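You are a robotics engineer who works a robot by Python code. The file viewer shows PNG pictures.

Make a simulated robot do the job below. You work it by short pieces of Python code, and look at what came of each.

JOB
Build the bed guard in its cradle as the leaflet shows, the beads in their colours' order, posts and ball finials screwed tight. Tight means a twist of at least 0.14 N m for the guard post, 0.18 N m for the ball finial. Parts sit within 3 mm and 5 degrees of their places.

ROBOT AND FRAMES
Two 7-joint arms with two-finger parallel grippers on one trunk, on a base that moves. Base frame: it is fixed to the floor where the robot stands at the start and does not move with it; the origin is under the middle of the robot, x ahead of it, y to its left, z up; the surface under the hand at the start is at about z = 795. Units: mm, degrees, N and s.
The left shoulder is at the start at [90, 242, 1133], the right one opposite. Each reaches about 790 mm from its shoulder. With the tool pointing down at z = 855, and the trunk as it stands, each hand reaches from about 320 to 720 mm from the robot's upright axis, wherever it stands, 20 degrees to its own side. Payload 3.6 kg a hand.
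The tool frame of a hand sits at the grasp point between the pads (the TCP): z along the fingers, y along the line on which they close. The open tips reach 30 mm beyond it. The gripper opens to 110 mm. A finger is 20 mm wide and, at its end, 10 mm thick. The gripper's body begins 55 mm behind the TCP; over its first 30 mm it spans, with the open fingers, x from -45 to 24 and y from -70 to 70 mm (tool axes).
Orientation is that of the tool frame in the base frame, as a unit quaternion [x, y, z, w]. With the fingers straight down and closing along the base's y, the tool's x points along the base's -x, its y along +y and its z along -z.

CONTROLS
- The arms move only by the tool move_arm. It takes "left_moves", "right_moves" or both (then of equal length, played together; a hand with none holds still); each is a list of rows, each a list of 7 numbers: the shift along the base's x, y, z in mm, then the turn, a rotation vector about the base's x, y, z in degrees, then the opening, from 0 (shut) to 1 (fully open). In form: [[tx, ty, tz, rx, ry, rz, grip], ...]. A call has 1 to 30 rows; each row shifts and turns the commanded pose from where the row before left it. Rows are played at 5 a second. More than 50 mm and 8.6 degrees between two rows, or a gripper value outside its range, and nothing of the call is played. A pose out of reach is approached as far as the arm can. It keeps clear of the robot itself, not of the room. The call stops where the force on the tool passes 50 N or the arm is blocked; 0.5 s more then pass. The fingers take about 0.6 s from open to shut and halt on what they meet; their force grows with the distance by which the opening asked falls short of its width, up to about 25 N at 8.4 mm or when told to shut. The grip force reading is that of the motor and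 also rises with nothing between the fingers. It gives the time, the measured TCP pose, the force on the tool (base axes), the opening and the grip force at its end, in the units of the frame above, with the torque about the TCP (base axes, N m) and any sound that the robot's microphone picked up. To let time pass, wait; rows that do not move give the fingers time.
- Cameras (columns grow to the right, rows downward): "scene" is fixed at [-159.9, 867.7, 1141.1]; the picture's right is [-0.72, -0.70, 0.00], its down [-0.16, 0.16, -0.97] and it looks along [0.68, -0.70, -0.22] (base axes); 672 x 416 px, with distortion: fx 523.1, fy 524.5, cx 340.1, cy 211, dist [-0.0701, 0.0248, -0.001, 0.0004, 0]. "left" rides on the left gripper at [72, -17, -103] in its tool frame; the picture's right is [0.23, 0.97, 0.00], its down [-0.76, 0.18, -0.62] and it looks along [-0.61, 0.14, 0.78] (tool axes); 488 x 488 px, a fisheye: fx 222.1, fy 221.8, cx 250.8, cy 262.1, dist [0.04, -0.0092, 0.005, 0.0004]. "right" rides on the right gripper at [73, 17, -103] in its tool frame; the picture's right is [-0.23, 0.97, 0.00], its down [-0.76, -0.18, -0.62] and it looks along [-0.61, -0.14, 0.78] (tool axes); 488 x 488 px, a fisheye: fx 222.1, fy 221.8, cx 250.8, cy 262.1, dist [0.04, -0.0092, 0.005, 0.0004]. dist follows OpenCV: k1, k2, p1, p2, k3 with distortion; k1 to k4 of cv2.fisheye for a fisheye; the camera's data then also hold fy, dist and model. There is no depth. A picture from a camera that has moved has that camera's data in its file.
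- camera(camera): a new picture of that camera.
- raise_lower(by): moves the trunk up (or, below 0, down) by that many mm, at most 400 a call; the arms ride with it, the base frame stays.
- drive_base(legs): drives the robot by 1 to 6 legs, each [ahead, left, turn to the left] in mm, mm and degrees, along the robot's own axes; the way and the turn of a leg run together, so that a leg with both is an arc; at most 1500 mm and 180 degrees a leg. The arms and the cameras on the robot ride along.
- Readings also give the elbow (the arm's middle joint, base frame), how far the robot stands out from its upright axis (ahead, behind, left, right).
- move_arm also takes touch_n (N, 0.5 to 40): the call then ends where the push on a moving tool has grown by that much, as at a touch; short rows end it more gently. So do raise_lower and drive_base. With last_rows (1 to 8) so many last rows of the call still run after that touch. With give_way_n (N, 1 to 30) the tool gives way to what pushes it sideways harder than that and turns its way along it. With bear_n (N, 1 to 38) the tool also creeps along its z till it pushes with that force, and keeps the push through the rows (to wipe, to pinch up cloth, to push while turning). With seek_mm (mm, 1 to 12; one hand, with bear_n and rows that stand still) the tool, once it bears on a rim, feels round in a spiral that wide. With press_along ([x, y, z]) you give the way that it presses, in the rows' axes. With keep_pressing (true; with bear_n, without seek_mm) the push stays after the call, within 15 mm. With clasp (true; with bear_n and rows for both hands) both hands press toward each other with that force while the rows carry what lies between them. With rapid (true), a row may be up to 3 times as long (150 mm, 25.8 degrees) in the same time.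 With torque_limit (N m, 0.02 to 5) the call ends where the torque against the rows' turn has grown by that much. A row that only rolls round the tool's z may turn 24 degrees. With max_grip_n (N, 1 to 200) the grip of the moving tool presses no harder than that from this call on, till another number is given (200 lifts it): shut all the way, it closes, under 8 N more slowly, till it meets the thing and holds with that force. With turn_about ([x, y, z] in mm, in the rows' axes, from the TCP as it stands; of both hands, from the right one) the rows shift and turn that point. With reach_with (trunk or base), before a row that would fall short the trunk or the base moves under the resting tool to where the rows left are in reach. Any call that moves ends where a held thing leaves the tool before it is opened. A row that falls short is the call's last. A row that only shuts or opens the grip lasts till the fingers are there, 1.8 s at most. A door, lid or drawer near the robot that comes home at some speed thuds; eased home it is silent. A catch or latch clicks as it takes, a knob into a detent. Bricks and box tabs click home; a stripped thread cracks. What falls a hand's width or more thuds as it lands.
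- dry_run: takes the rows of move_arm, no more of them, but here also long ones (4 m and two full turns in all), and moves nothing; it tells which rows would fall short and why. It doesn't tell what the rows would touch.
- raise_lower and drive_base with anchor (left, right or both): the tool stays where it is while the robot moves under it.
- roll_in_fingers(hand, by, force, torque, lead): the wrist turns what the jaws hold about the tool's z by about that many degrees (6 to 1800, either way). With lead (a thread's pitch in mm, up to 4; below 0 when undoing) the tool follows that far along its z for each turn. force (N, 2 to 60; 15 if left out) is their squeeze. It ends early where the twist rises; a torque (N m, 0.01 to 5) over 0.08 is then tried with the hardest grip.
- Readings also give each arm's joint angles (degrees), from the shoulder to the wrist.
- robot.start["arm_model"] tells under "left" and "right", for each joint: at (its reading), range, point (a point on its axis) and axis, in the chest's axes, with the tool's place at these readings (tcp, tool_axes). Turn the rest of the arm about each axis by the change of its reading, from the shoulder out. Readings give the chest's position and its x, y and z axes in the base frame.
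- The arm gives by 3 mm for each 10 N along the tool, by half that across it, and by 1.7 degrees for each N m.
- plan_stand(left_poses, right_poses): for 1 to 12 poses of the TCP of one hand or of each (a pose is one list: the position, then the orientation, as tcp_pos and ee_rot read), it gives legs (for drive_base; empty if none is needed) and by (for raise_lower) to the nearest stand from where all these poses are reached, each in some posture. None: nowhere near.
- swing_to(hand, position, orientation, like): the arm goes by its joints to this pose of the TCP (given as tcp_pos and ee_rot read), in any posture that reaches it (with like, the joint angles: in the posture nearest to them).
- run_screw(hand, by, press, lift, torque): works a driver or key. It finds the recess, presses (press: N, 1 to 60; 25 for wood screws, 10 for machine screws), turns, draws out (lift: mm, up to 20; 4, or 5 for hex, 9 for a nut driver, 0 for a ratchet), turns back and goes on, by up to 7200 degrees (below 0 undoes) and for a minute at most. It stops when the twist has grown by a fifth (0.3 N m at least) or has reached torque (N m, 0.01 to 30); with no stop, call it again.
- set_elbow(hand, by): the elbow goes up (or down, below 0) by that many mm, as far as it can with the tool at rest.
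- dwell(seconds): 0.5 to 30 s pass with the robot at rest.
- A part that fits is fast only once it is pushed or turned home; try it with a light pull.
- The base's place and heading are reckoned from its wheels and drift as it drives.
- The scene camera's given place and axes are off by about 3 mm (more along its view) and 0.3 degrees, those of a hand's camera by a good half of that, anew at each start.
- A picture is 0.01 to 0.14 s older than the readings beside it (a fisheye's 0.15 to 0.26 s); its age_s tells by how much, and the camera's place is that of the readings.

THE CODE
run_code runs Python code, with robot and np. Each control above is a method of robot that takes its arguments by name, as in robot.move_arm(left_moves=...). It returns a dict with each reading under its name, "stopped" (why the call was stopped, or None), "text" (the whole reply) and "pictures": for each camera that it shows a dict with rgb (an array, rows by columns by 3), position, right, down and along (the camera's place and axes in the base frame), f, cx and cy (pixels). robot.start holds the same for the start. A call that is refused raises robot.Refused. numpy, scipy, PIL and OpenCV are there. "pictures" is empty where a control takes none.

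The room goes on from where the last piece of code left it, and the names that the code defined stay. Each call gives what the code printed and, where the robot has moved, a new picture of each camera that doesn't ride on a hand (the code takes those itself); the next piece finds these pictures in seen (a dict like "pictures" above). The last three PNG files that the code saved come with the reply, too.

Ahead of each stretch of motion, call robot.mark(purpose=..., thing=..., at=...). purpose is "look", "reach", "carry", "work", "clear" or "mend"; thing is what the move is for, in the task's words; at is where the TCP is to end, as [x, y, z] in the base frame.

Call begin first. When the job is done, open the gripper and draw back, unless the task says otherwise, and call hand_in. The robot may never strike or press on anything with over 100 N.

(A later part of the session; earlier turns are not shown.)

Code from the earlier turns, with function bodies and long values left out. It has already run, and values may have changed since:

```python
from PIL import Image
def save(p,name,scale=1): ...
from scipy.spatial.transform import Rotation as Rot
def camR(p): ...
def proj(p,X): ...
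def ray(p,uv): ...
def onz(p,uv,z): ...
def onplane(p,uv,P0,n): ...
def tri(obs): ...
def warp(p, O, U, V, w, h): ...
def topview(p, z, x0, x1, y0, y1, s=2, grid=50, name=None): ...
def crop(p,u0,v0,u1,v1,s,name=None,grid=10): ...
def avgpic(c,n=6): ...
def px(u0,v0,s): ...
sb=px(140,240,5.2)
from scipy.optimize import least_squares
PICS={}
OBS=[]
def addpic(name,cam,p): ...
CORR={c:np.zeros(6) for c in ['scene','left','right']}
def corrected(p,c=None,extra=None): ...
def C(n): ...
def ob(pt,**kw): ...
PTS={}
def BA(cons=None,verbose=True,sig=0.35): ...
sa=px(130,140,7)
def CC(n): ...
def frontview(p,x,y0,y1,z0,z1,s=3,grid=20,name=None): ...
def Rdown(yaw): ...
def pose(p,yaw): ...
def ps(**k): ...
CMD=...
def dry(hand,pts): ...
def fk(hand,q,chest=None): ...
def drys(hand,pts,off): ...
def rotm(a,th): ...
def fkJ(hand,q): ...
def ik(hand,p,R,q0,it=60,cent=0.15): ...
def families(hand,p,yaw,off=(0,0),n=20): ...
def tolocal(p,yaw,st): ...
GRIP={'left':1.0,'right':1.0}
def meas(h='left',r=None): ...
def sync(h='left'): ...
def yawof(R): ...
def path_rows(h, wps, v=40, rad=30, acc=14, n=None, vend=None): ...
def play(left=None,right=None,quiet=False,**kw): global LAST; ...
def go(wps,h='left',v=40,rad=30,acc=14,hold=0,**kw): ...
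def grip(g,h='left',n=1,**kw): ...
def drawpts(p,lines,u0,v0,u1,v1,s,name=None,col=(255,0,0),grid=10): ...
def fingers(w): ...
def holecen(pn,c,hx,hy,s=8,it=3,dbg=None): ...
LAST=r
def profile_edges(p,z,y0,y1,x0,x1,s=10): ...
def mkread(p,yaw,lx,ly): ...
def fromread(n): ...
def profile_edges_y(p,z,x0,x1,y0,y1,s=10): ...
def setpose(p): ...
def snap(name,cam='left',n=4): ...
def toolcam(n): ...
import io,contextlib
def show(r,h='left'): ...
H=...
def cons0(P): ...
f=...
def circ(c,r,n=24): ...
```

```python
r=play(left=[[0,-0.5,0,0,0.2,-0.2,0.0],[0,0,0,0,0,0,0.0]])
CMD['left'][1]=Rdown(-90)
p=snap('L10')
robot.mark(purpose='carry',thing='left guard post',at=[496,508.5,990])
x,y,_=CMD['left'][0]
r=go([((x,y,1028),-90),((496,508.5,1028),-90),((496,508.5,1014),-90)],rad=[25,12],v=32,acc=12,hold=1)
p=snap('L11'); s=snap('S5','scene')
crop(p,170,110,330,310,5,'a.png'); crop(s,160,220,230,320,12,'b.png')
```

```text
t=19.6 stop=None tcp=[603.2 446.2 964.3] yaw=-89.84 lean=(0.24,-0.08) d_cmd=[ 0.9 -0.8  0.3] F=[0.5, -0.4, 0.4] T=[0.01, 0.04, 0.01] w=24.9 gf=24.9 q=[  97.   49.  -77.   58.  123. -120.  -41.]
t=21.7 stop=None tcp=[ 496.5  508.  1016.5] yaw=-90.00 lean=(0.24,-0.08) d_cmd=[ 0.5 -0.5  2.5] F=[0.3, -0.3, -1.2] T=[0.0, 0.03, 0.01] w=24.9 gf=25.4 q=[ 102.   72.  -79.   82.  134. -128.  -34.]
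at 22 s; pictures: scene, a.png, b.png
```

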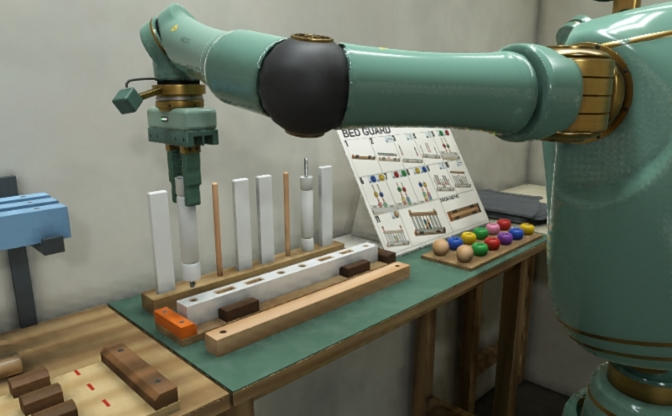

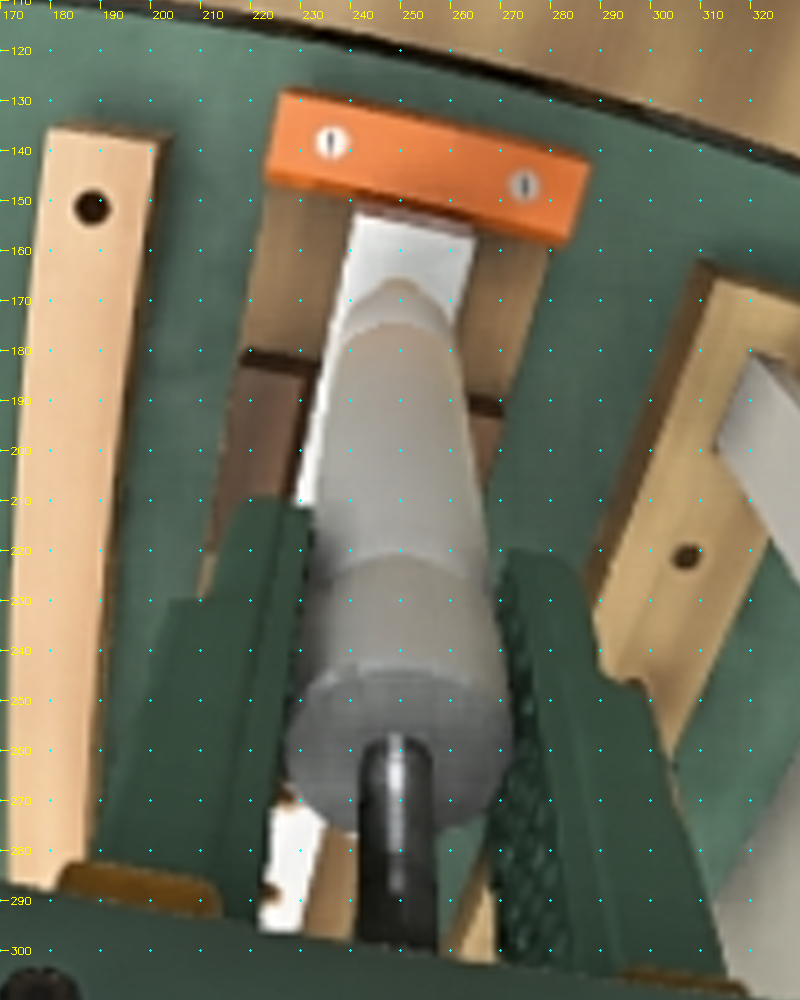

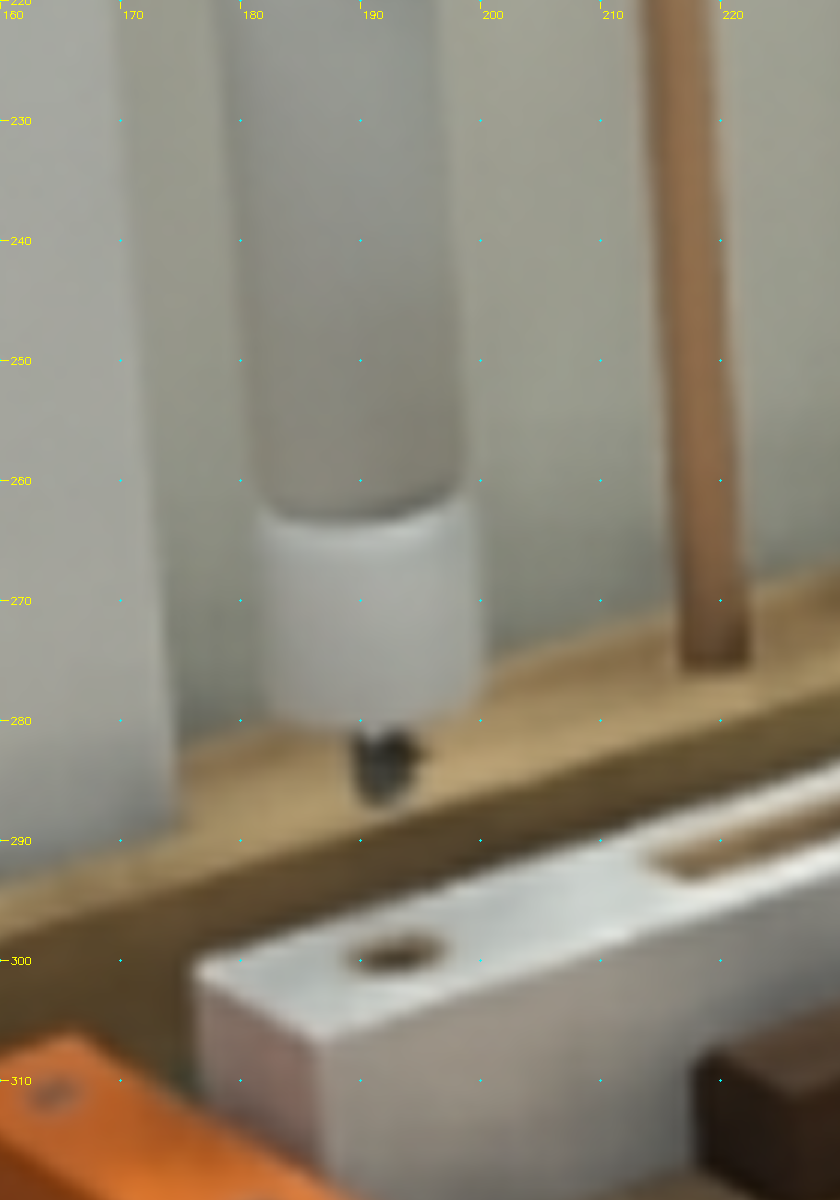

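```python
def pnp(n,obs,sp=0.6,sr=0.1,sig=0.3,pts=None):
    p=PICS[n]; X=np.array([PTS[k] if isinstance(k,str) else k for k,_ in obs]); uv=np.array([u for _,u in obs],float)
    f=lambda e:np.concatenate([((proj(corrected(p,None,e),X)-uv)/sig).ravel(),e[:3]/sp,e[3:]/sr])
    s=least_squares(f,np.zeros(6),loss='soft_l1',f_scale=2); p['extra']=s.x
    print(n,'extra',np.round(s.x,2),'res',np.round(proj(CC(n),X)-uv,1).tolist())
    a,b=C(n),CC(n); D=camR(b).T@camR(a); t,R=p['tool']; t2=b['position']+D@(t-a['position']); p['tool2']=(t2,Rot.from_matrix(D)*R)
    z=p['tool2'][1].apply([0,0,1]); print('  true tcp',np.round(t2,1),'shift',np.round(t2-t,1),'lean',np.round(np.degrees(z[:2]),2))
def blob(n,X,rad,s=8,dark=True,ch=None):
    # centroid of a round mark near X in its level plane
    p=C(n); c=np.array(X,float)
    for _ in range(3):
        w=int(2*rad*s)+1; im=warp(p,[c[0]+rad,c[1]+rad,c[2]],[0,-1/s,0],[-1/s,0,0],w,w).astype(float)
        j,i=np.mgrid[:w,:w]; rr=np.hypot(i-w//2,j-w//2)/s; bg=np.median(im[(rr>rad*.85)&(rr<rad)],0)
        d=np.linalg.norm(im-bg,axis=2)*(rr<rad); top=np.percentile(d[rr<rad*.45],60); m=np.clip((d/top-.3)/.3,0,1)
        c=np.array([c[0]+rad-(m*j).sum()/m.sum()/s,c[1]+rad-(m*i).sum()/m.sum()/s,c[2]])
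    return proj(p,c)
o=[(k,blob('L11',PTS[k],8)) for k in('t_L','oscr1','oscr2')]; print(o)
pnp('L11',o)
t,R=PICS['L11']['tool2']; zb=t[2]-(964.3-819.6)
hx,hy,hz=PTS['h_postL']
a=drawpts(CC('L11'),[circ((hx,hy,zb),12.6),circ((hx,hy,zb+150),12.6),circ((hx,hy,zb+150),4),circ((hx,hy,hz),6.2)],215,150,285,290,9)
b=drawpts(C('S5'),[circ((hx,hy,zb),12.6),circ((hx,hy,zb-12),4),circ((hx,hy,hz),6.2),[(hx,hy,hz),(hx,hy,zb+30)]],170,240,215,310,18)
Image.fromarray(np.hstack([a,b])).save('a.png')
```

```text
[('t_L', array([188.37628188, 151.53093851])), ('oscr1', array([236.29173459, 138.35349296])), ('oscr2', array([274.79475792, 147.15373115]))]
L11 extra [ 0.02 -0.37 -0.04 -0.05 -0.01  0.  ] res [[0.2, 0.0], [-0.1, -0.0], [-0.1, -0.1]]
  true tcp [ 496.5  508.4 1016.2] shift [-0.   0.4 -0.3] lean [0.17 0.02]
at 22 s; pictures: a.png
```

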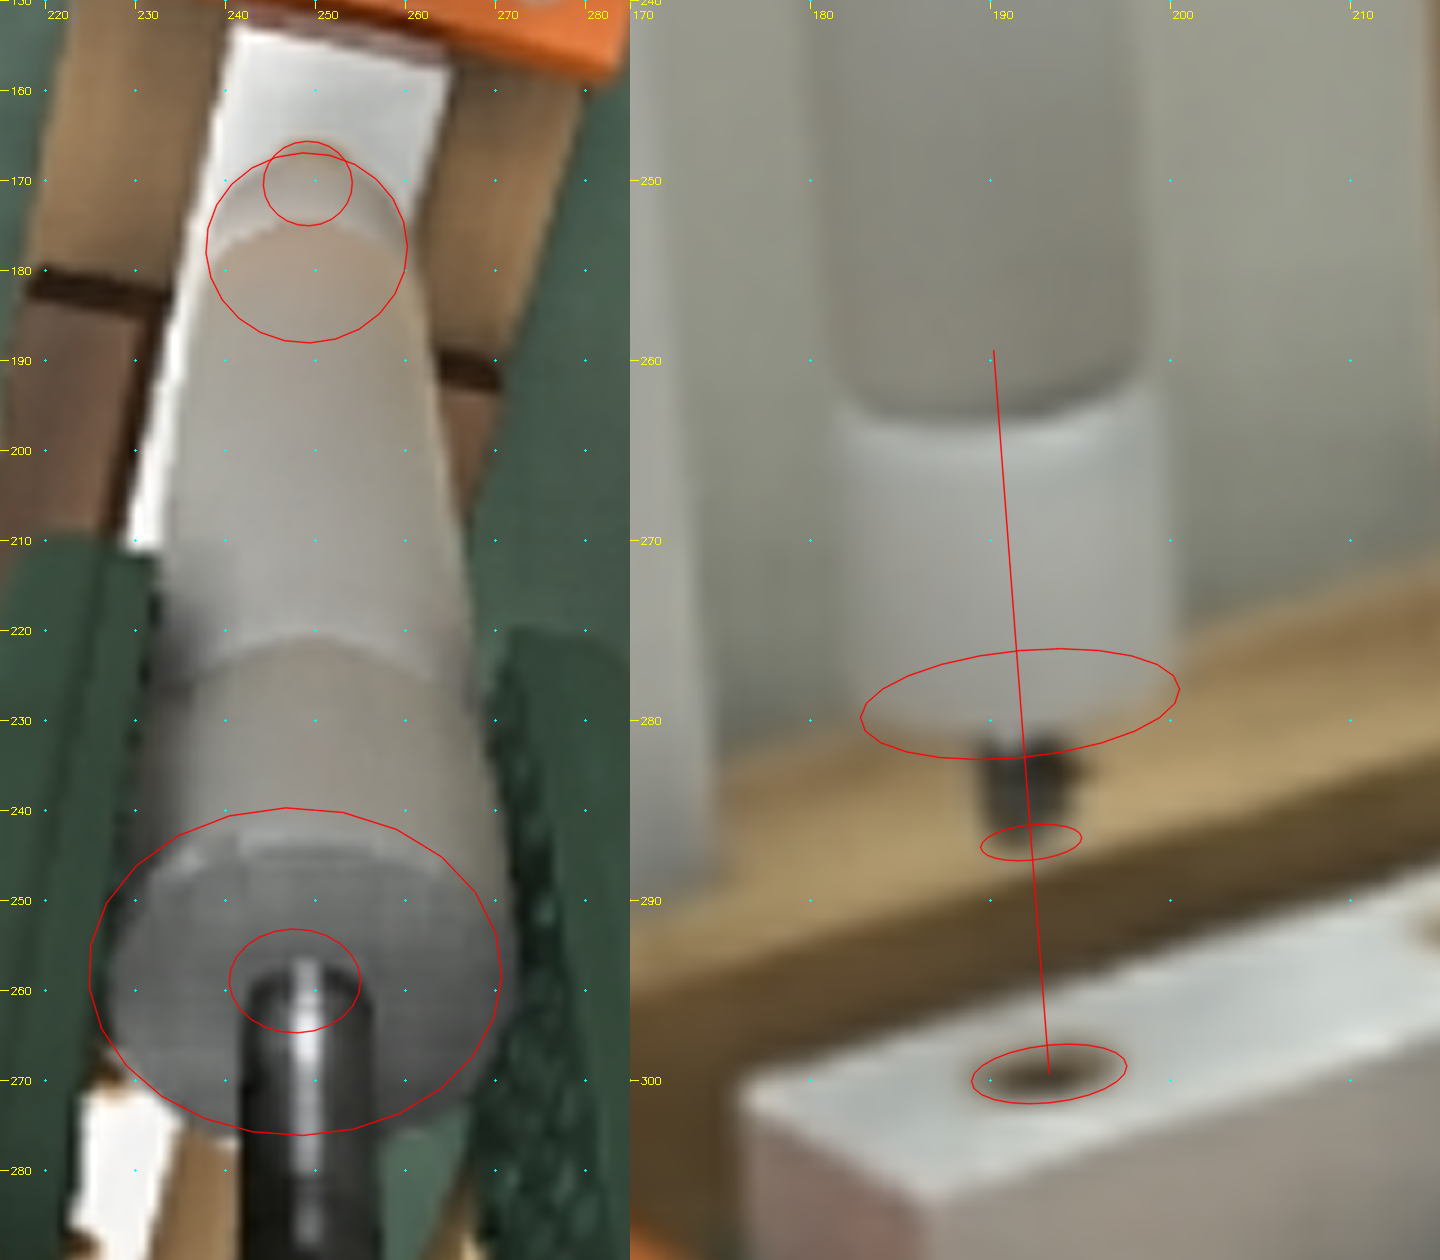

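```python
r=play(left=[[-0.5,0,-5,0,0,0,0]]+[[0,0,-5,0,0,0,0]]*2+[[0,0,-2.5,0,0,0,0]]*9,touch_n=6)
s=snap('S6','scene'); crop(s,160,240,230,320,12,'b.png')
```

```text
t=24.3 stop=stopped in row 10 (left hand): the force on the tool changed by as much as was asked; the commanded pose now l tcp=[497.1 509.2 988.4] yaw=-90.00 lean=(0.24,0.08) d_cmd=[ 1.6  0.7 11.9] F=[0.0, -2.8, 0.6] T=[0.03, -0.01, -0.02] w=24.8 gf=24.8 q=[  98.   73.  -78.   83.  130. -122.  -38.]
at 24 s; pictures: scene, b.png
```

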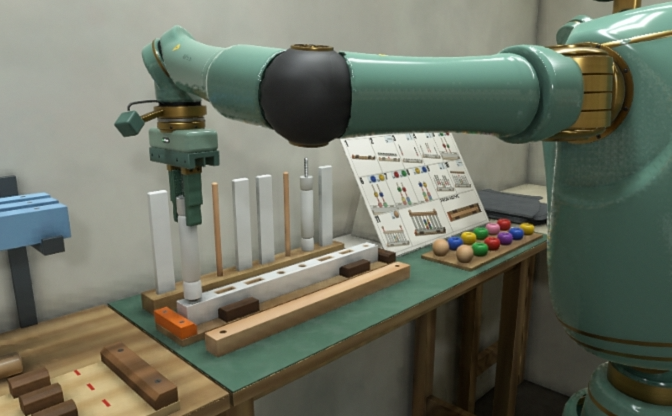

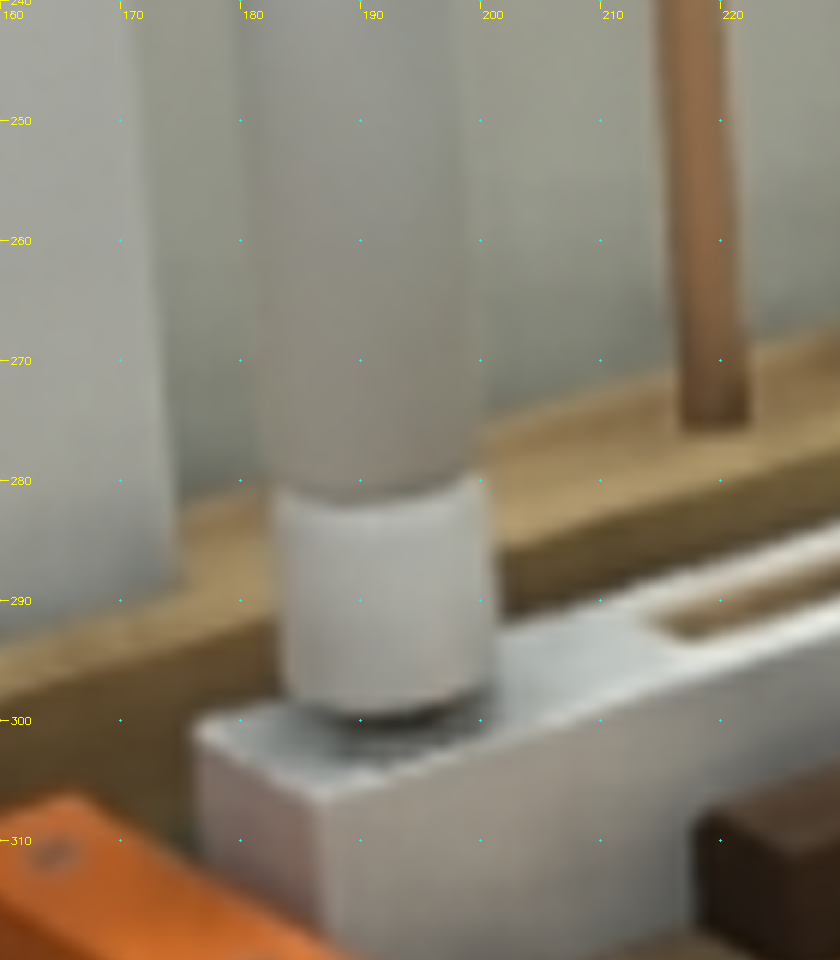

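```python
robot.mark(purpose='work',thing='left guard post',at=[496.2,508.5,984])
r=play(left=[[-0.7,-0.7,-0.7,0,0,0,0]])
def roll(by,torque,lead,force=15):
    global LAST
    r=robot.roll_in_fingers(hand='left',by=by,force=force,torque=torque,lead=lead); LAST=r; show(r); sync(); GRIP['left']=r['left_gripper_width']/110; return r
r=roll(1080,0.22,2.0)
s=snap('S7','scene'); crop(s,160,240,230,320,12,'b.png'); p=snap('L12'); crop(p,170,110,330,310,5,'a.png')
```

```text
t=24.7 stop=None tcp=[497.2 509.1 988.4] yaw=-90.00 lean=(0.16,0.00) d_cmd=[0.8 0.6 0.7] F=[0.3, -1.4, 3.2] T=[0.01, 0.01, -0.04] w=24.8 gf=24.5 q=[  98.   73.  -78.   83.  130. -122.  -38.]
t=89.2 stop=None tcp=[497.6 508.1 984.7] yaw=-90.81 lean=(0.00,0.16) d_cmd=[ 1.2 -0.4 -3. ] F=[-0.2, 0.4, 0.5] T=[0.02, -0.02, 0.02] w=39.0 gf=0.2 q=[  83.   71.  -59.   83.  129. -130.  -34.]
   | fingers rolled: 1080.0
   | strokes: 8
at 89 s; pictures: scene, b.png, a.png
```

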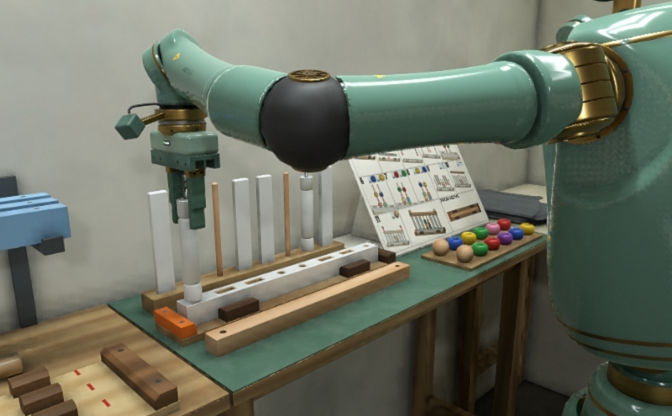

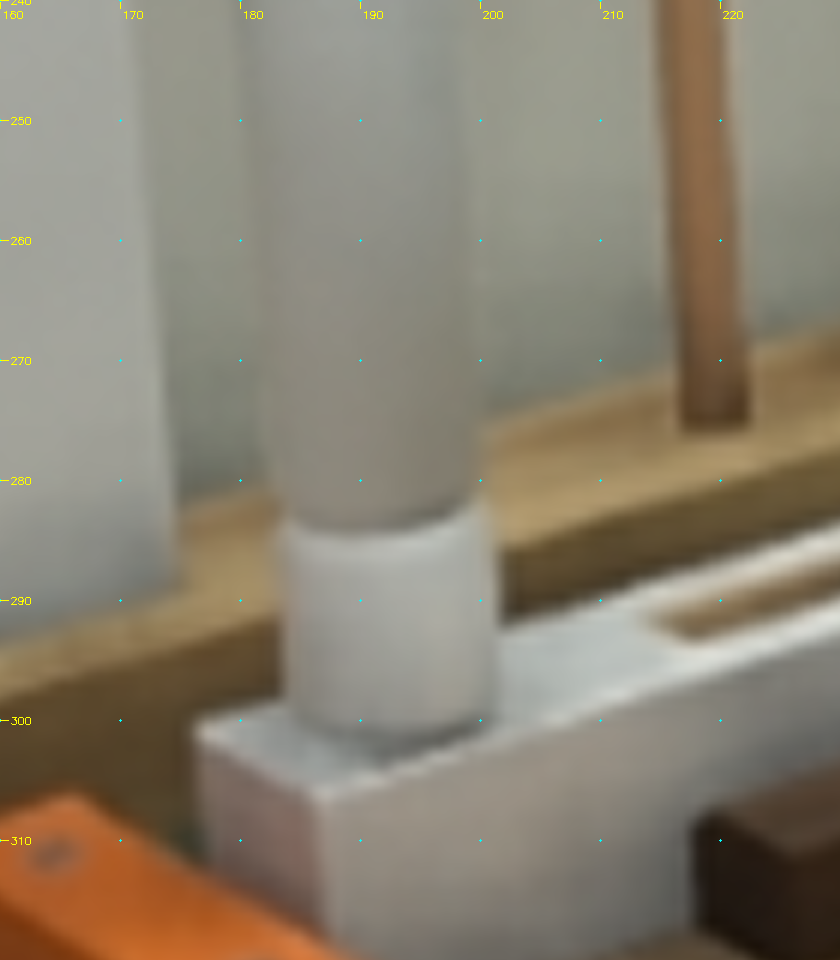

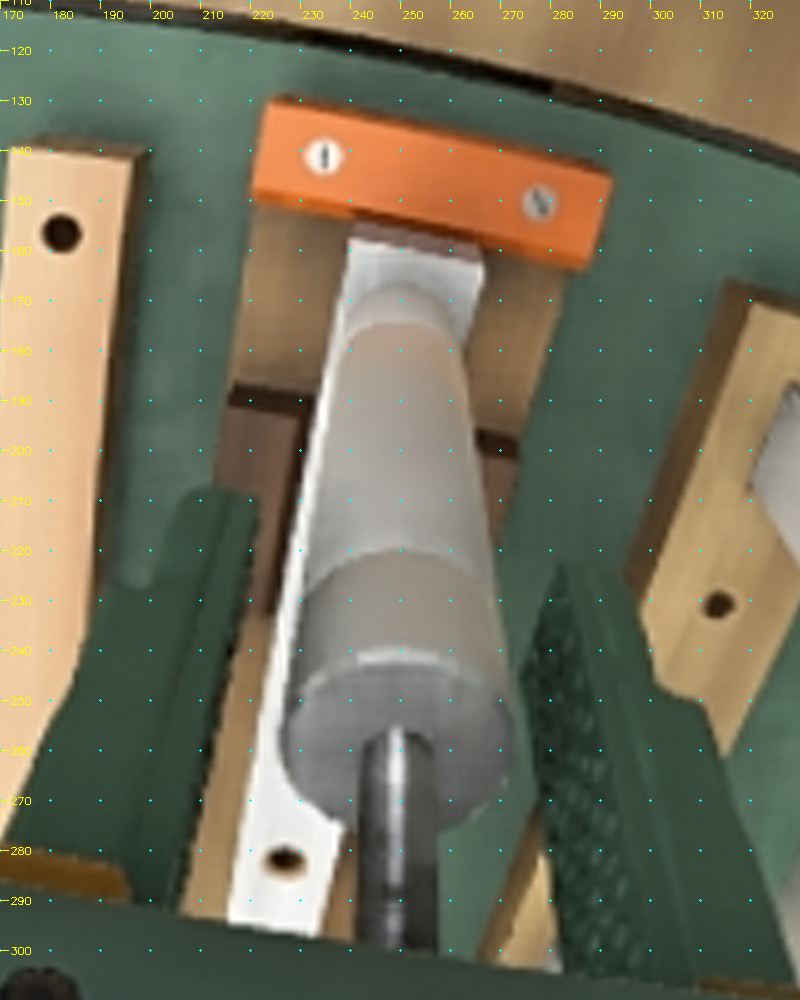

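```python
r=roll(720,0.22,1.25)
print(r['text'])
s=snap('S8','scene'); crop(s,160,240,230,320,12,'b.png'); p=snap('L13'); crop(p,170,110,330,310,5,'a.png')
```

```text
t=122.0 stop=the twist at the wrist rose to the torque asked for tcp=[497.3 508.8 983.2] yaw=-39.88 lean=(0.07,-0.15) d_cmd=[-0.3  0.7 -1.5] F=[-0.6, 0.7, 0.0] T=[-0.02, 0.05, 0.01] w=39.3 gf=0.0 q=[  88.   72.  -66.   83.  129. -126.   15.]
   | fingers rolled: 348.0
   | strokes: 5
   | stopped: the twist at the wrist rose to the torque asked for
time_s: 122.0
left_tcp_pos: [497.3, 508.8, 983.2]
left_ee_rot: [0.341, 0.94, -0.001, 0.001]
left_ft_force: [-0.6, 0.7, 0.0]
left_mean force: [0.21, 0.04, -0.05]
left_torque: [-0.02, 0.05, 0.01]
left_gripper_width: 39.3
left_finger_force: 0.0
left_joint angles: [88.3, 71.5, -66.0, 82.9, 129.2, -126.3, 15.0]
left_elbow: [213.0, 528.1, 1120.0]
right_tcp_pos: [319.6, -400.2, 1070.7]
right_ee_rot: [0.256, 0.967, -0.002, 0.001]
right_ft_force: [0.0, -0.7, 0.3]
right_mean force: [-0.19, 0.13, 0.19]
right_torque: [0.0, -0.01, 0.0]
right_gripper_width: 109.8
right_finger_force: 0.2
right_joint angles: [142.4, 92.0, -102.6, 130.5, -131.3, 147.2, -167.7]
right_elbow: [105.4, -556.5, 1142.4]
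trunk travel left (down, up): [-253.0, 510.0]
robot x, y, heading: [-1.8, -2.9, 0.3]
stands out: [556.0, 278.0, 596.0, 620.0]
chest position: [69.1, -0.3, 1139.3]
chest axes: [[0.9812, 0.0, -0.1929], [0.0, 1.0, 0.0], [0.1929, 0.0, 0.9812]]
fingers rolled: 348.0
strokes: 5
stopped: the twist at the wrist rose to the torque asked for
at 122 s; pictures: scene, b.png, a.png
```

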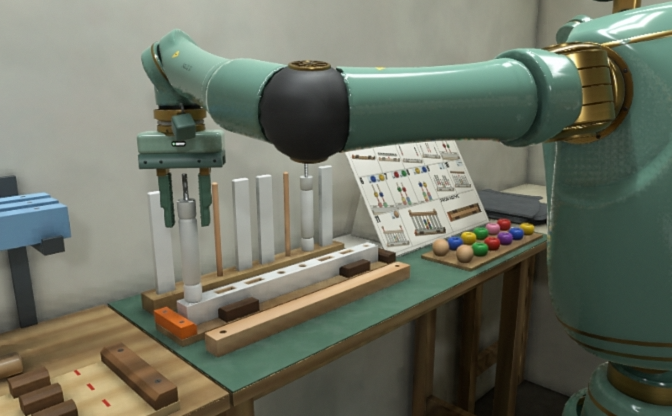

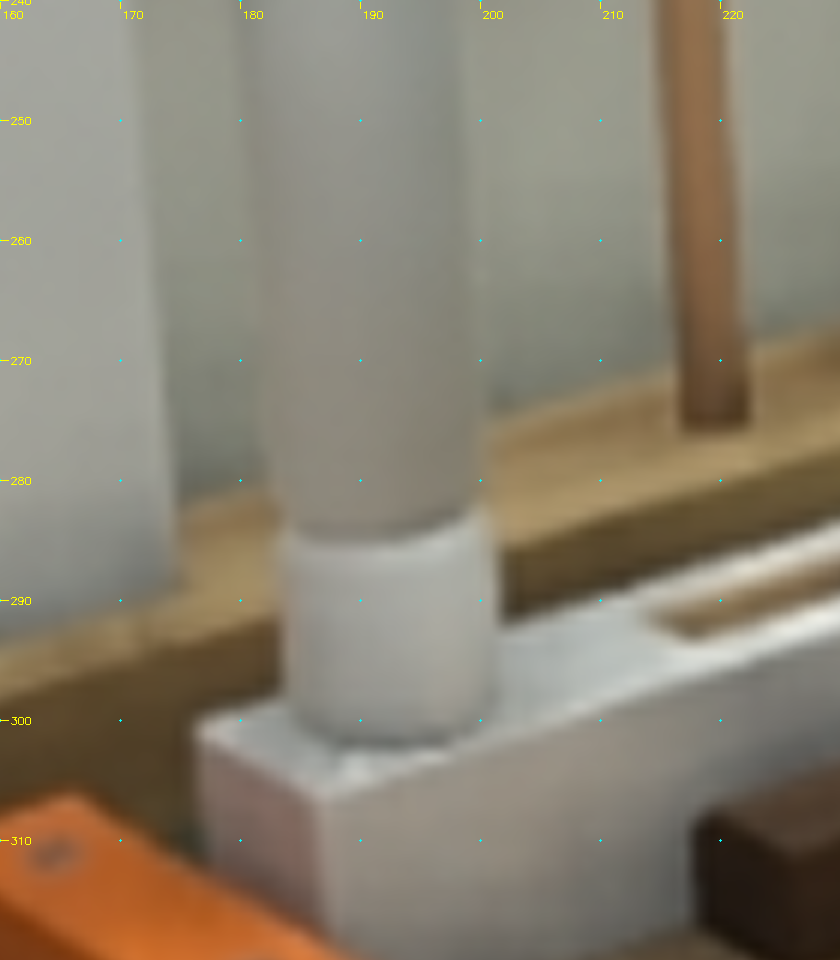

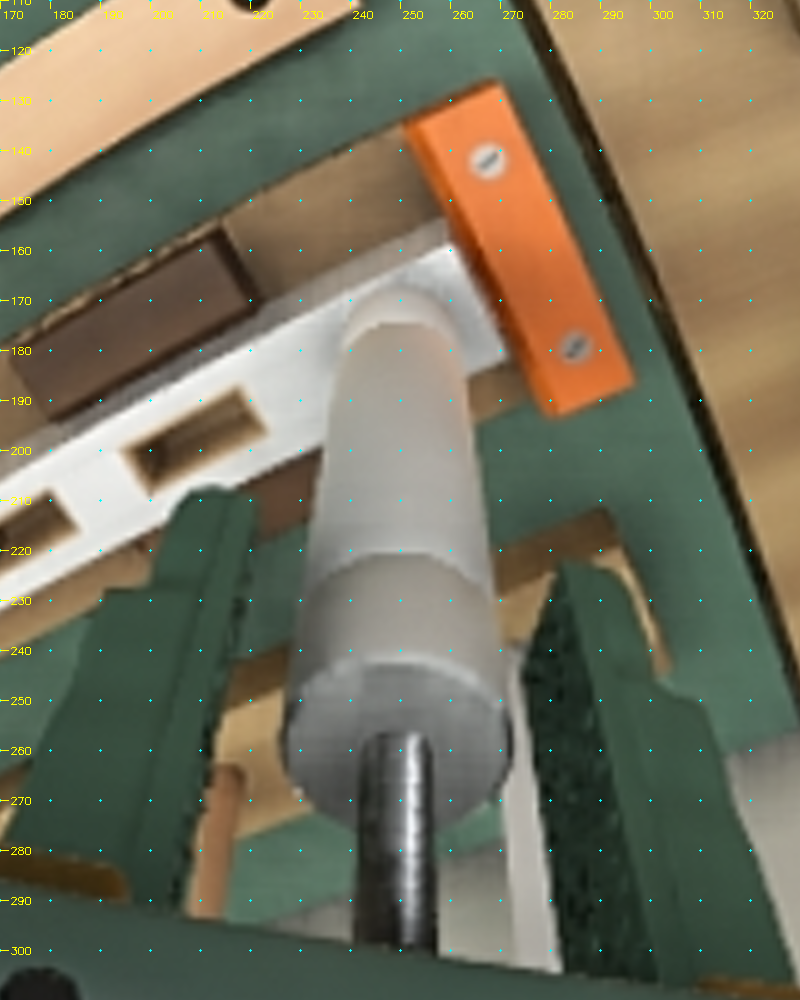

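```python
CMD['left']=[meas()[0],Rdown(-40)]
robot.mark(purpose='reach',thing='right guard post',at=[601.6,187.9,964])
r=go([((519,490,1015),-40,0.40),((560,400,1058),-10),((601.6,187.9,1058),50),((601.6,187.9,1040),50)],rad=[15,60,15],v=44,hold=1)
p=snap('L14'); save(p,'a.png',2.5)
```

```text
t=125.5 stop=None tcp=[ 601.1  185.5 1042. ] yaw=50.31 lean=(0.16,0.20) d_cmd=[-0.5 -2.4  2. ] F=[0.6, -0.1, 0.0] T=[0.0, 0.01, -0.03] w=44.4 gf=0.1 q=[ 116.   27.  -98.   71.  141. -115.  131.]
at 125 s; pictures: scene, a.png
```

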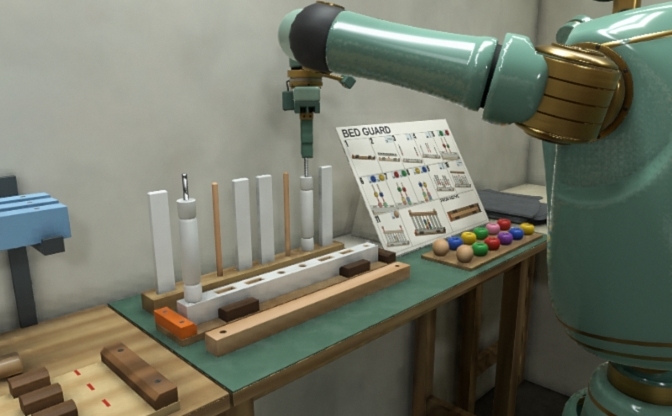

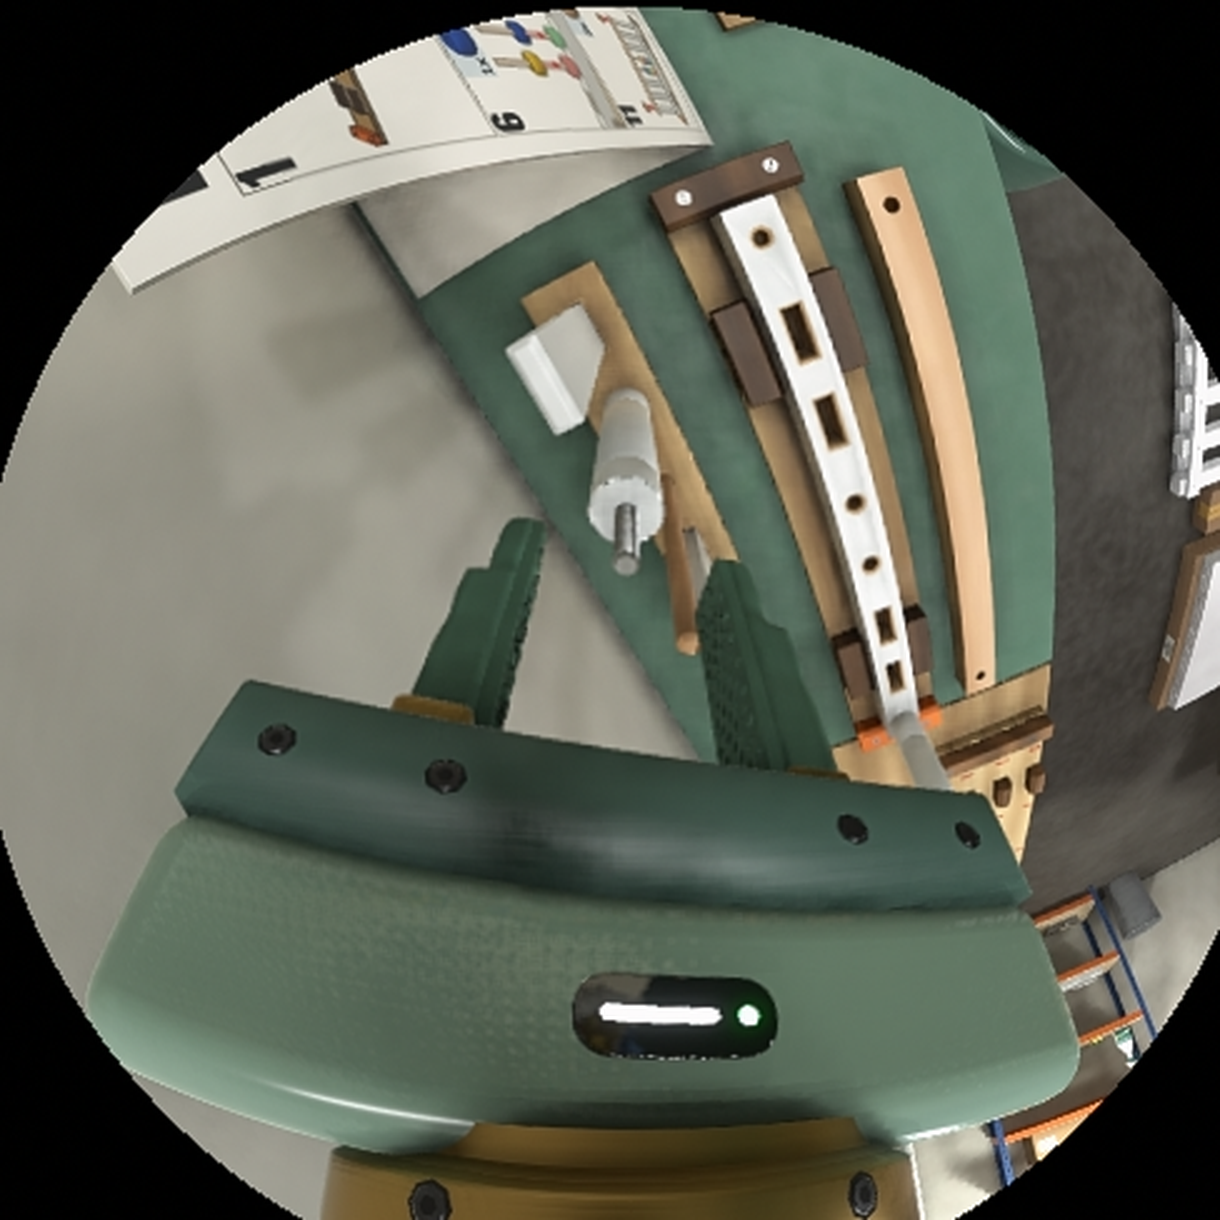

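```python
for k in('scr1','scr2','t_R','t_L'): ob(k,L14=blob('L14',PTS[k],8))
for k in('t_L','oscr1','oscr2'): ob(k,L11=blob('L11',PTS[k],8))
for k in('oscr1','oscr2'): ob(k,L13=blob('L13',PTS[k],8))
HY={'h_postL':508.5,'h_s1':453.6,'h_s2':398.7,'h_dowL':342.7,'h_dowR':294.4,'h_s3':238.4,'h_s4':183.5,'h_postR':128.5}
for n,y in HY.items():
    if n=='h_postL': continue
    uv,c,a=holecen('L14',(496.2,y,839.4),11,H[n][1]+1); ob(n,L14=uv)
    uv2,c2,a2=holecen('S8',(496.2,y,839.4),11,H[n][1]+1); uv3,c3,a3=holecen('S4',(496.2,y,839.4),11,H[n][1]+1)
    print(n,np.round(c,1),round(a),np.round(c2-c3,1))
crop(PICS['L14'],190,105,300,275,8,'a.png')
```

```text
h_s1 [498.2 448.4 839.4] 476 [ 0.4 -0.4  0. ]
h_s2 [498.  394.3 839.4] 485 [ 0.2 -0.6  0. ]
h_dowL [498.  338.8 839.4] 156 [-0.1 -0.6  0. ]
h_dowR [497.6 291.8 839.4] 160 [-0.1 -0.5  0. ]
h_s3 [497.3 236.6 839.4] 476 [-0.3 -0.2  0. ]
h_s4 [497.1 182.4 839.4] 465 [-0.4 -0.5  0. ]
h_postR [496.8 127.9 839.4] 120 [-0.3 -0.7  0. ]
at 125 s; pictures: a.png
```

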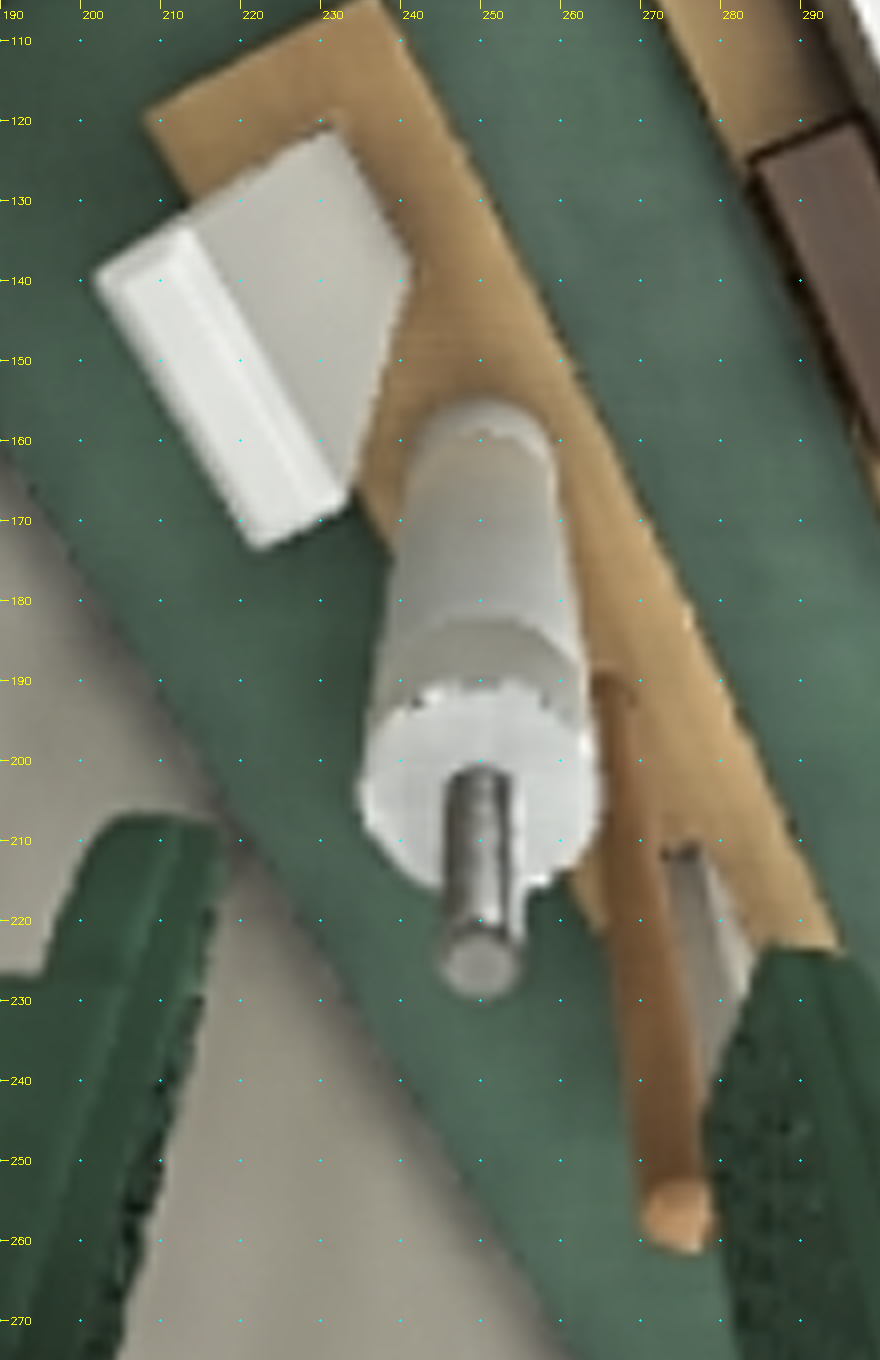

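```python
import inspect
OBS[:]=[o for o in OBS if not(o[0].startswith('h_') and o[1]=='L14')]
for n,y in HY.items():
    if n=='h_postL': continue
    g='g'+n[1:]
    ob(g,L14=holecen('L14',(497,y-1-(y-128)*.012,839.4),11,H[n][1]+1)[0],S8=holecen('S8',(496.2,y,839.4),11,H[n][1]+1)[0])
    if n in('h_s1','h_s2','h_dowL'): ob(g,L13=holecen('L13',(496.2,y,839.4),11,H[n][1]+1)[0])
ob('dowB_top',L14=(274.6,257.0)); ob('pB_top',L14=(250.1,204.0),S0=sa(1232,256)); ob('pB_stud',L14=(250.0,225.4),S0=sa(1231,125)); ob('sl4_top',L14=(217.5,153.5),S0=sa(1364,185))
PRI=np.array([.6,.6,.6,.15,.15,.15])
def BA(cons=None,verbose=True,sig=0.3,only=None):
    from scipy.sparse import lil_matrix
    names=sorted({o[0] for o in OBS if sum(1 for q in OBS if q[0]==o[0])>=2})
    obs=[o for o in OBS if o[0] in names]
    pics=sorted({o[1] for o in obs}); cams=['scene','left','right']
    X0=[PTS[n] if n in PTS else tri([(C(o[1]),o[2]) for o in obs if o[0]==n])[0] for n in names]
    x0=np.concatenate([np.concatenate([CORR[c] for c in cams]),np.zeros(6*len(pics)),np.ravel(X0)])
    pri={'scene':np.array([3,3,5,.3,.3,.3]),'left':np.array([1.7,1.7,2.5,.18,.18,.18]),'right':np.array([1.7,1.7,2.5,.18,.18,.18])}
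    idx={k:([names.index(o[0]) for o in obs if o[1]==k],np.array([o[2] for o in obs if o[1]==k])) for k in pics}
    def unpack(x):
        return {c:x[6*i:6*i+6] for i,c in enumerate(cams)}, x[18:18+6*len(pics)].reshape(-1,6), x[18+6*len(pics):].reshape(-1,3)
    def res(x):
        cc,ex,X=unpack(x); r=[]
        for i,k in enumerate(pics):
            p=PICS[k]; q=corrected(p,cc[p['cam']],ex[i]); ii,uv=idx[k]
            r.append(((proj(q,X[ii])-uv)/sig).ravel())
        for c in cams: r.append(cc[c]/pri[c])
        for i,k in enumerate(pics): r.append(ex[i]/(PRI if PICS[k]['cam']!='scene' else np.array([.01]*3+[.001]*3)))
        if cons: r.append(np.array(cons(dict(zip(names,X)))))
        return np.concatenate(r)
    s=least_squares(res,x0,loss='soft_l1',f_scale=2,max_nfev=15)
    cc,ex,X=unpack(s.x)
    for c in cams: CORR[c]=cc[c].copy()
    for i,k in enumerate(pics): PICS[k]['extra']=ex[i].copy()
    PTS.update(dict(zip(names,X)))
    for c in cams: print(c,np.round(cc[c],2))
    for n in names:
        if only and not n.startswith(only): continue
        e={o[1]:np.round(proj(CC(o[1]),PTS[n])-o[2],1).tolist() for o in obs if o[0]==n}
        print(n,np.round(PTS[n],1),e)
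    for k in pics:
        if PICS[k]['cam']=='left': print(k,np.round(PICS[k]['extra'],2),truetool(k,True))
def truetool(n,txt=False):
    p=PICS[n]; a,b=C(n),CC(n); D=camR(b).T@camR(a); t,R=p['tool']; t2=b['position']+D@(t-a['position']); R2=Rot.from_matrix(D)*R
    if txt: return f"tcp {np.round(t2,1)} shift {np.round(t2-t,1)} turn {np.round(np.degrees(Rot.from_matrix(D).as_rotvec()),2)}"
    return t2,R2
def cons0(P):
    r=[]
    for pre,sg in((('w_',),.2),(('t_',),.2),(('bead_',),.3),(('c_',),.3),(('h_','g_'),.2)):
        w=np.array([P[k][2] for k in P if k.startswith(pre)]); r+=list((w-w.mean())/sg)
    r.append((np.linalg.norm(P['w_postL']-P['w_postR'])-380)/.3)
    return r
BA(cons0,only=('g_','h_','p','dow','sl','scr','oscr','t_L','t_R','fin'))
```

```text
scene [ 0.54 -0.93  2.19  0.39  0.19 -0.07]
left [ 0.25 -1.02  1.18 -0.07 -0.01 -0.01]
right [ 0.16  0.22 -1.93 -0.06  0.04  0.04]
dowA_top [601.8 395.4 984.6] {'S0': [-0.1, 0.3], 'R0': [0.2, 0.1], 'L8': [-0.0, 0.1]}
dowB_top [601.5 239.3 984.5] {'S0': [0.1, 0.1], 'R0': [-0.3, 0.3], 'L1': [-0.0, -0.1], 'L14': [0.2, 0.1]}
fin1 [362.  -19.6 818.5] {'S0': [0.1, 0.0], 'R0': [0.0, 0.0]}
fin2 [421.8 -22.2 818.7] {'S0': [-0.3, -0.0], 'R0': [-0.1, -0.2]}
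g_dowL [496.3 341.8 839.1] {'L14': [0.0, 0.1], 'S8': [0.1, -0.0], 'L13': [0.0, 0.0]}
g_dowR [496.1 294.1 839.1] {'L14': [-0.0, 0.1], 'S8': [0.1, 0.0]}
g_postR [495.5 128.5 839.1] {'L14': [0.0, -0.0], 'S8': [-0.1, -0.0]}
g_s1 [496.4 453.  839.1] {'L14': [-0.0, 0.2], 'S8': [0.0, 0.0], 'L13': [-0.1, 0.0]}
g_s2 [496.3 397.9 839.1] {'L14': [-0.0, 0.0], 'S8': [-0.0, -0.0], 'L13': [-0.1, -0.0]}
g_s3 [496.  238.5 839.1] {'L14': [-0.1, 0.2], 'S8': [0.3, -0.1]}
g_s4 [495.8 183.5 839.1] {'L14': [-0.0, 0.0], 'S8': [0.0, -0.0]}
h_dowL [496.2 342.6 839.1] {'L8': [-0.0, 0.0], 'L7': [0.0, -0.0], 'S4': [0.0, 0.0]}
h_dowR [496.2 294.3 839.2] {'L7': [0.1, -0.1], 'S4': [0.3, -0.0]}
h_postL [495.7 508.5 839.1] {'L8': [0.0, -0.0], 'S4': [0.0, 0.0]}
h_s1 [495.8 453.6 839.1] {'L8': [0.0, 0.0], 'S4': [-0.0, 0.1]}
h_s2 [496.  398.7 839.1] {'L8': [0.0, -0.1], 'L7': [-0.0, 0.0], 'S4': [-0.1, 0.0]}
oscr1 [471.2 542.9 823.9] {'L8': [0.1, -0.1], 'S0': [0.1, -0.0], 'L11': [-0.0, -0.0], 'L13': [-0.0, -0.0]}
oscr2 [521.2 543.  823.7] {'S0': [-0.1, -0.2], 'R0': [-0.2, -0.1], 'L8': [0.1, 0.0], 'L11': [-0.1, -0.0], 'L13': [0.0, -0.0]}
pA_stud [ 601.9  446.6 1007.4] {'L8': [0.1, -0.1], 'S0': [0.2, -0.1]}
pA_top [602.  447.2 969.7] {'L8': [0.0, -0.0], 'S0': [0.1, -0.0]}
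pB_stud [ 601.2  187.9 1007.6] {'L14': [0.0, -0.1], 'S0': [-0.2, -0.1]}
pB_top [601.1 187.9 970.5] {'L14': [-0.0, 0.0], 'S0': [0.0, 0.0]}
scr1 [471.3  93.  823. ] {'L0': [0.2, 0.1], 'R0': [0.2, -0.1], 'L14': [-0.1, -0.3]}
scr2 [521.2  92.9 823. ] {'L0': [0.2, 0.0], 'R0': [0.2, 0.0], 'L14': [-0.1, -0.3]}
sl1_top [601.6 499.7 984.6] {'L8': [-0.1, 0.1], 'S0': [-0.3, 0.0]}
sl2_top [601.  343.4 984.7] {'S0': [0.0, 0.0], 'R0': [0.0, 0.0]}
sl3_top [601.4 291.9 984.5] {'S0': [-0.0, -0.0], 'R0': [-0.0, -0.0]}
sl4_top [600.9 136.  984.9] {'L14': [-0.0, 0.1], 'S0': [0.2, 0.0]}
t_L [412.1 513.8 819.3] {'S0': [0.2, 0.2], 'L0': [-0.2, 0.1], 'L8': [-0.0, -0.1], 'L14': [0.1, 0.1], 'L11': [0.1, -0.0]}
t_R [412.4 134.2 819.2] {'S0': [0.1, 0.0], 'L0': [0.1, -0.0], 'R0': [0.1, 0.1], 'L14': [0.0, -0.1]}
L0 [-0.1   0.13  0.1  -0.01 -0.04 -0.07] tcp [ 344.5  345.  1086.5] shift [ 0.1  0.  -0. ] turn [ 0.07  0.03 -0.02]
L1 [ 0.36 -0.41  0.39 -0.05  0.03 -0.03] tcp [360.1 318.4 924.4] shift [ 0.2  0.2 -0.6] turn [ 0.05  0.02 -0.05]
L11 [-0.06 -0.2   0.   -0.06  0.01  0.01] tcp [ 496.4  508.2 1016.3] shift [-0.1  0.2 -0.2] turn [ 0.05  0.02 -0.  ]
L13 [-0.33  0.04 -0.07  0.01  0.09  0.05] tcp [497.1 508.3 983.3] shift [-0.2 -0.5  0.1] turn [-0.09  0.04 -0.02]
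L14 [ 0.21  0.95 -1.45  0.13 -0.13 -0.05] tcp [ 600.7  185.8 1043.9] shift [-0.4  0.3  1.9] turn [0.18 0.06 0.04]
L2 [-0.07 -0.64  0.14 -0.09 -0.    0.01] tcp [359.  318.9 834.2] shift [-0.2  0.5 -0.6] turn [0.09 0.03 0.01]
L7 [ 0.39 -0.29  0.34 -0.04 -0.07  0.01] tcp [496.1 319.4 845.9] shift [ 0.5  0.2 -0.5] turn [ 0.05 -0.04  0.05]
L8 [-0.35  0.42  0.12  0.07  0.1   0.07] tcp [ 599.8  443.9 1051.5] shift [-0.5 -0.7  0.3] turn [-0.1   0.1  -0.01]
at 125 s; pictures: none, as the robot has not moved
```

```python
t,R=truetool('L14'); CMD['left']=[t,Rdown(50.2)]
r=go([((601.1,187.9,1015),50),((601.1,187.9,964),50)],v=30,hold=1)
p=snap('L15')
def autopnp(n,marks=(),holes=(),extra_obs=(),**k):
    o=[(m,blob(n,PTS[m],8)) for m in marks]+[(h,holecen(n,PTS[h],11,H['h'+h[1:]][1]+1)[0]) for h in holes]+list(extra_obs)
    pnp(n,o,**k)
autopnp('L15',('scr1','scr2','t_R'),('g_postR','g_s4','g_s3'),sp=1.0,sr=.15)
drawpts(CC('L15'),[circ((601.1,187.9,970),12.5),circ((601.1,187.9,819.6),12.5),circ((601.1,187.9,970),3.6)],170,130,330,310,6,'a.png')
```

```text
t=126.7 stop=None tcp=[600.1 186.  958.8] yaw=50.16 lean=(0.10,0.05) d_cmd=[-1.  -1.9 -5.2] F=[0.8, 0.3, -0.4] T=[-0.02, 0.01, 0.0] w=44.4 gf=0.1 q=[ 107.   29.  -98.   74.  129. -105.  128.]
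L15 extra [-0.5   2.11 -1.23  0.06  0.   -0.  ] res [[-0.2, -0.2], [-0.0, -0.2], [-0.0, -0.0], [0.1, 0.1], [0.0, 0.1], [0.0, 0.3]]
  true tcp [601.  186.7 961.2] shift [0.9 0.7 2.4] lean [0.08 0.2 ]
at 127 s; pictures: scene, a.png
```

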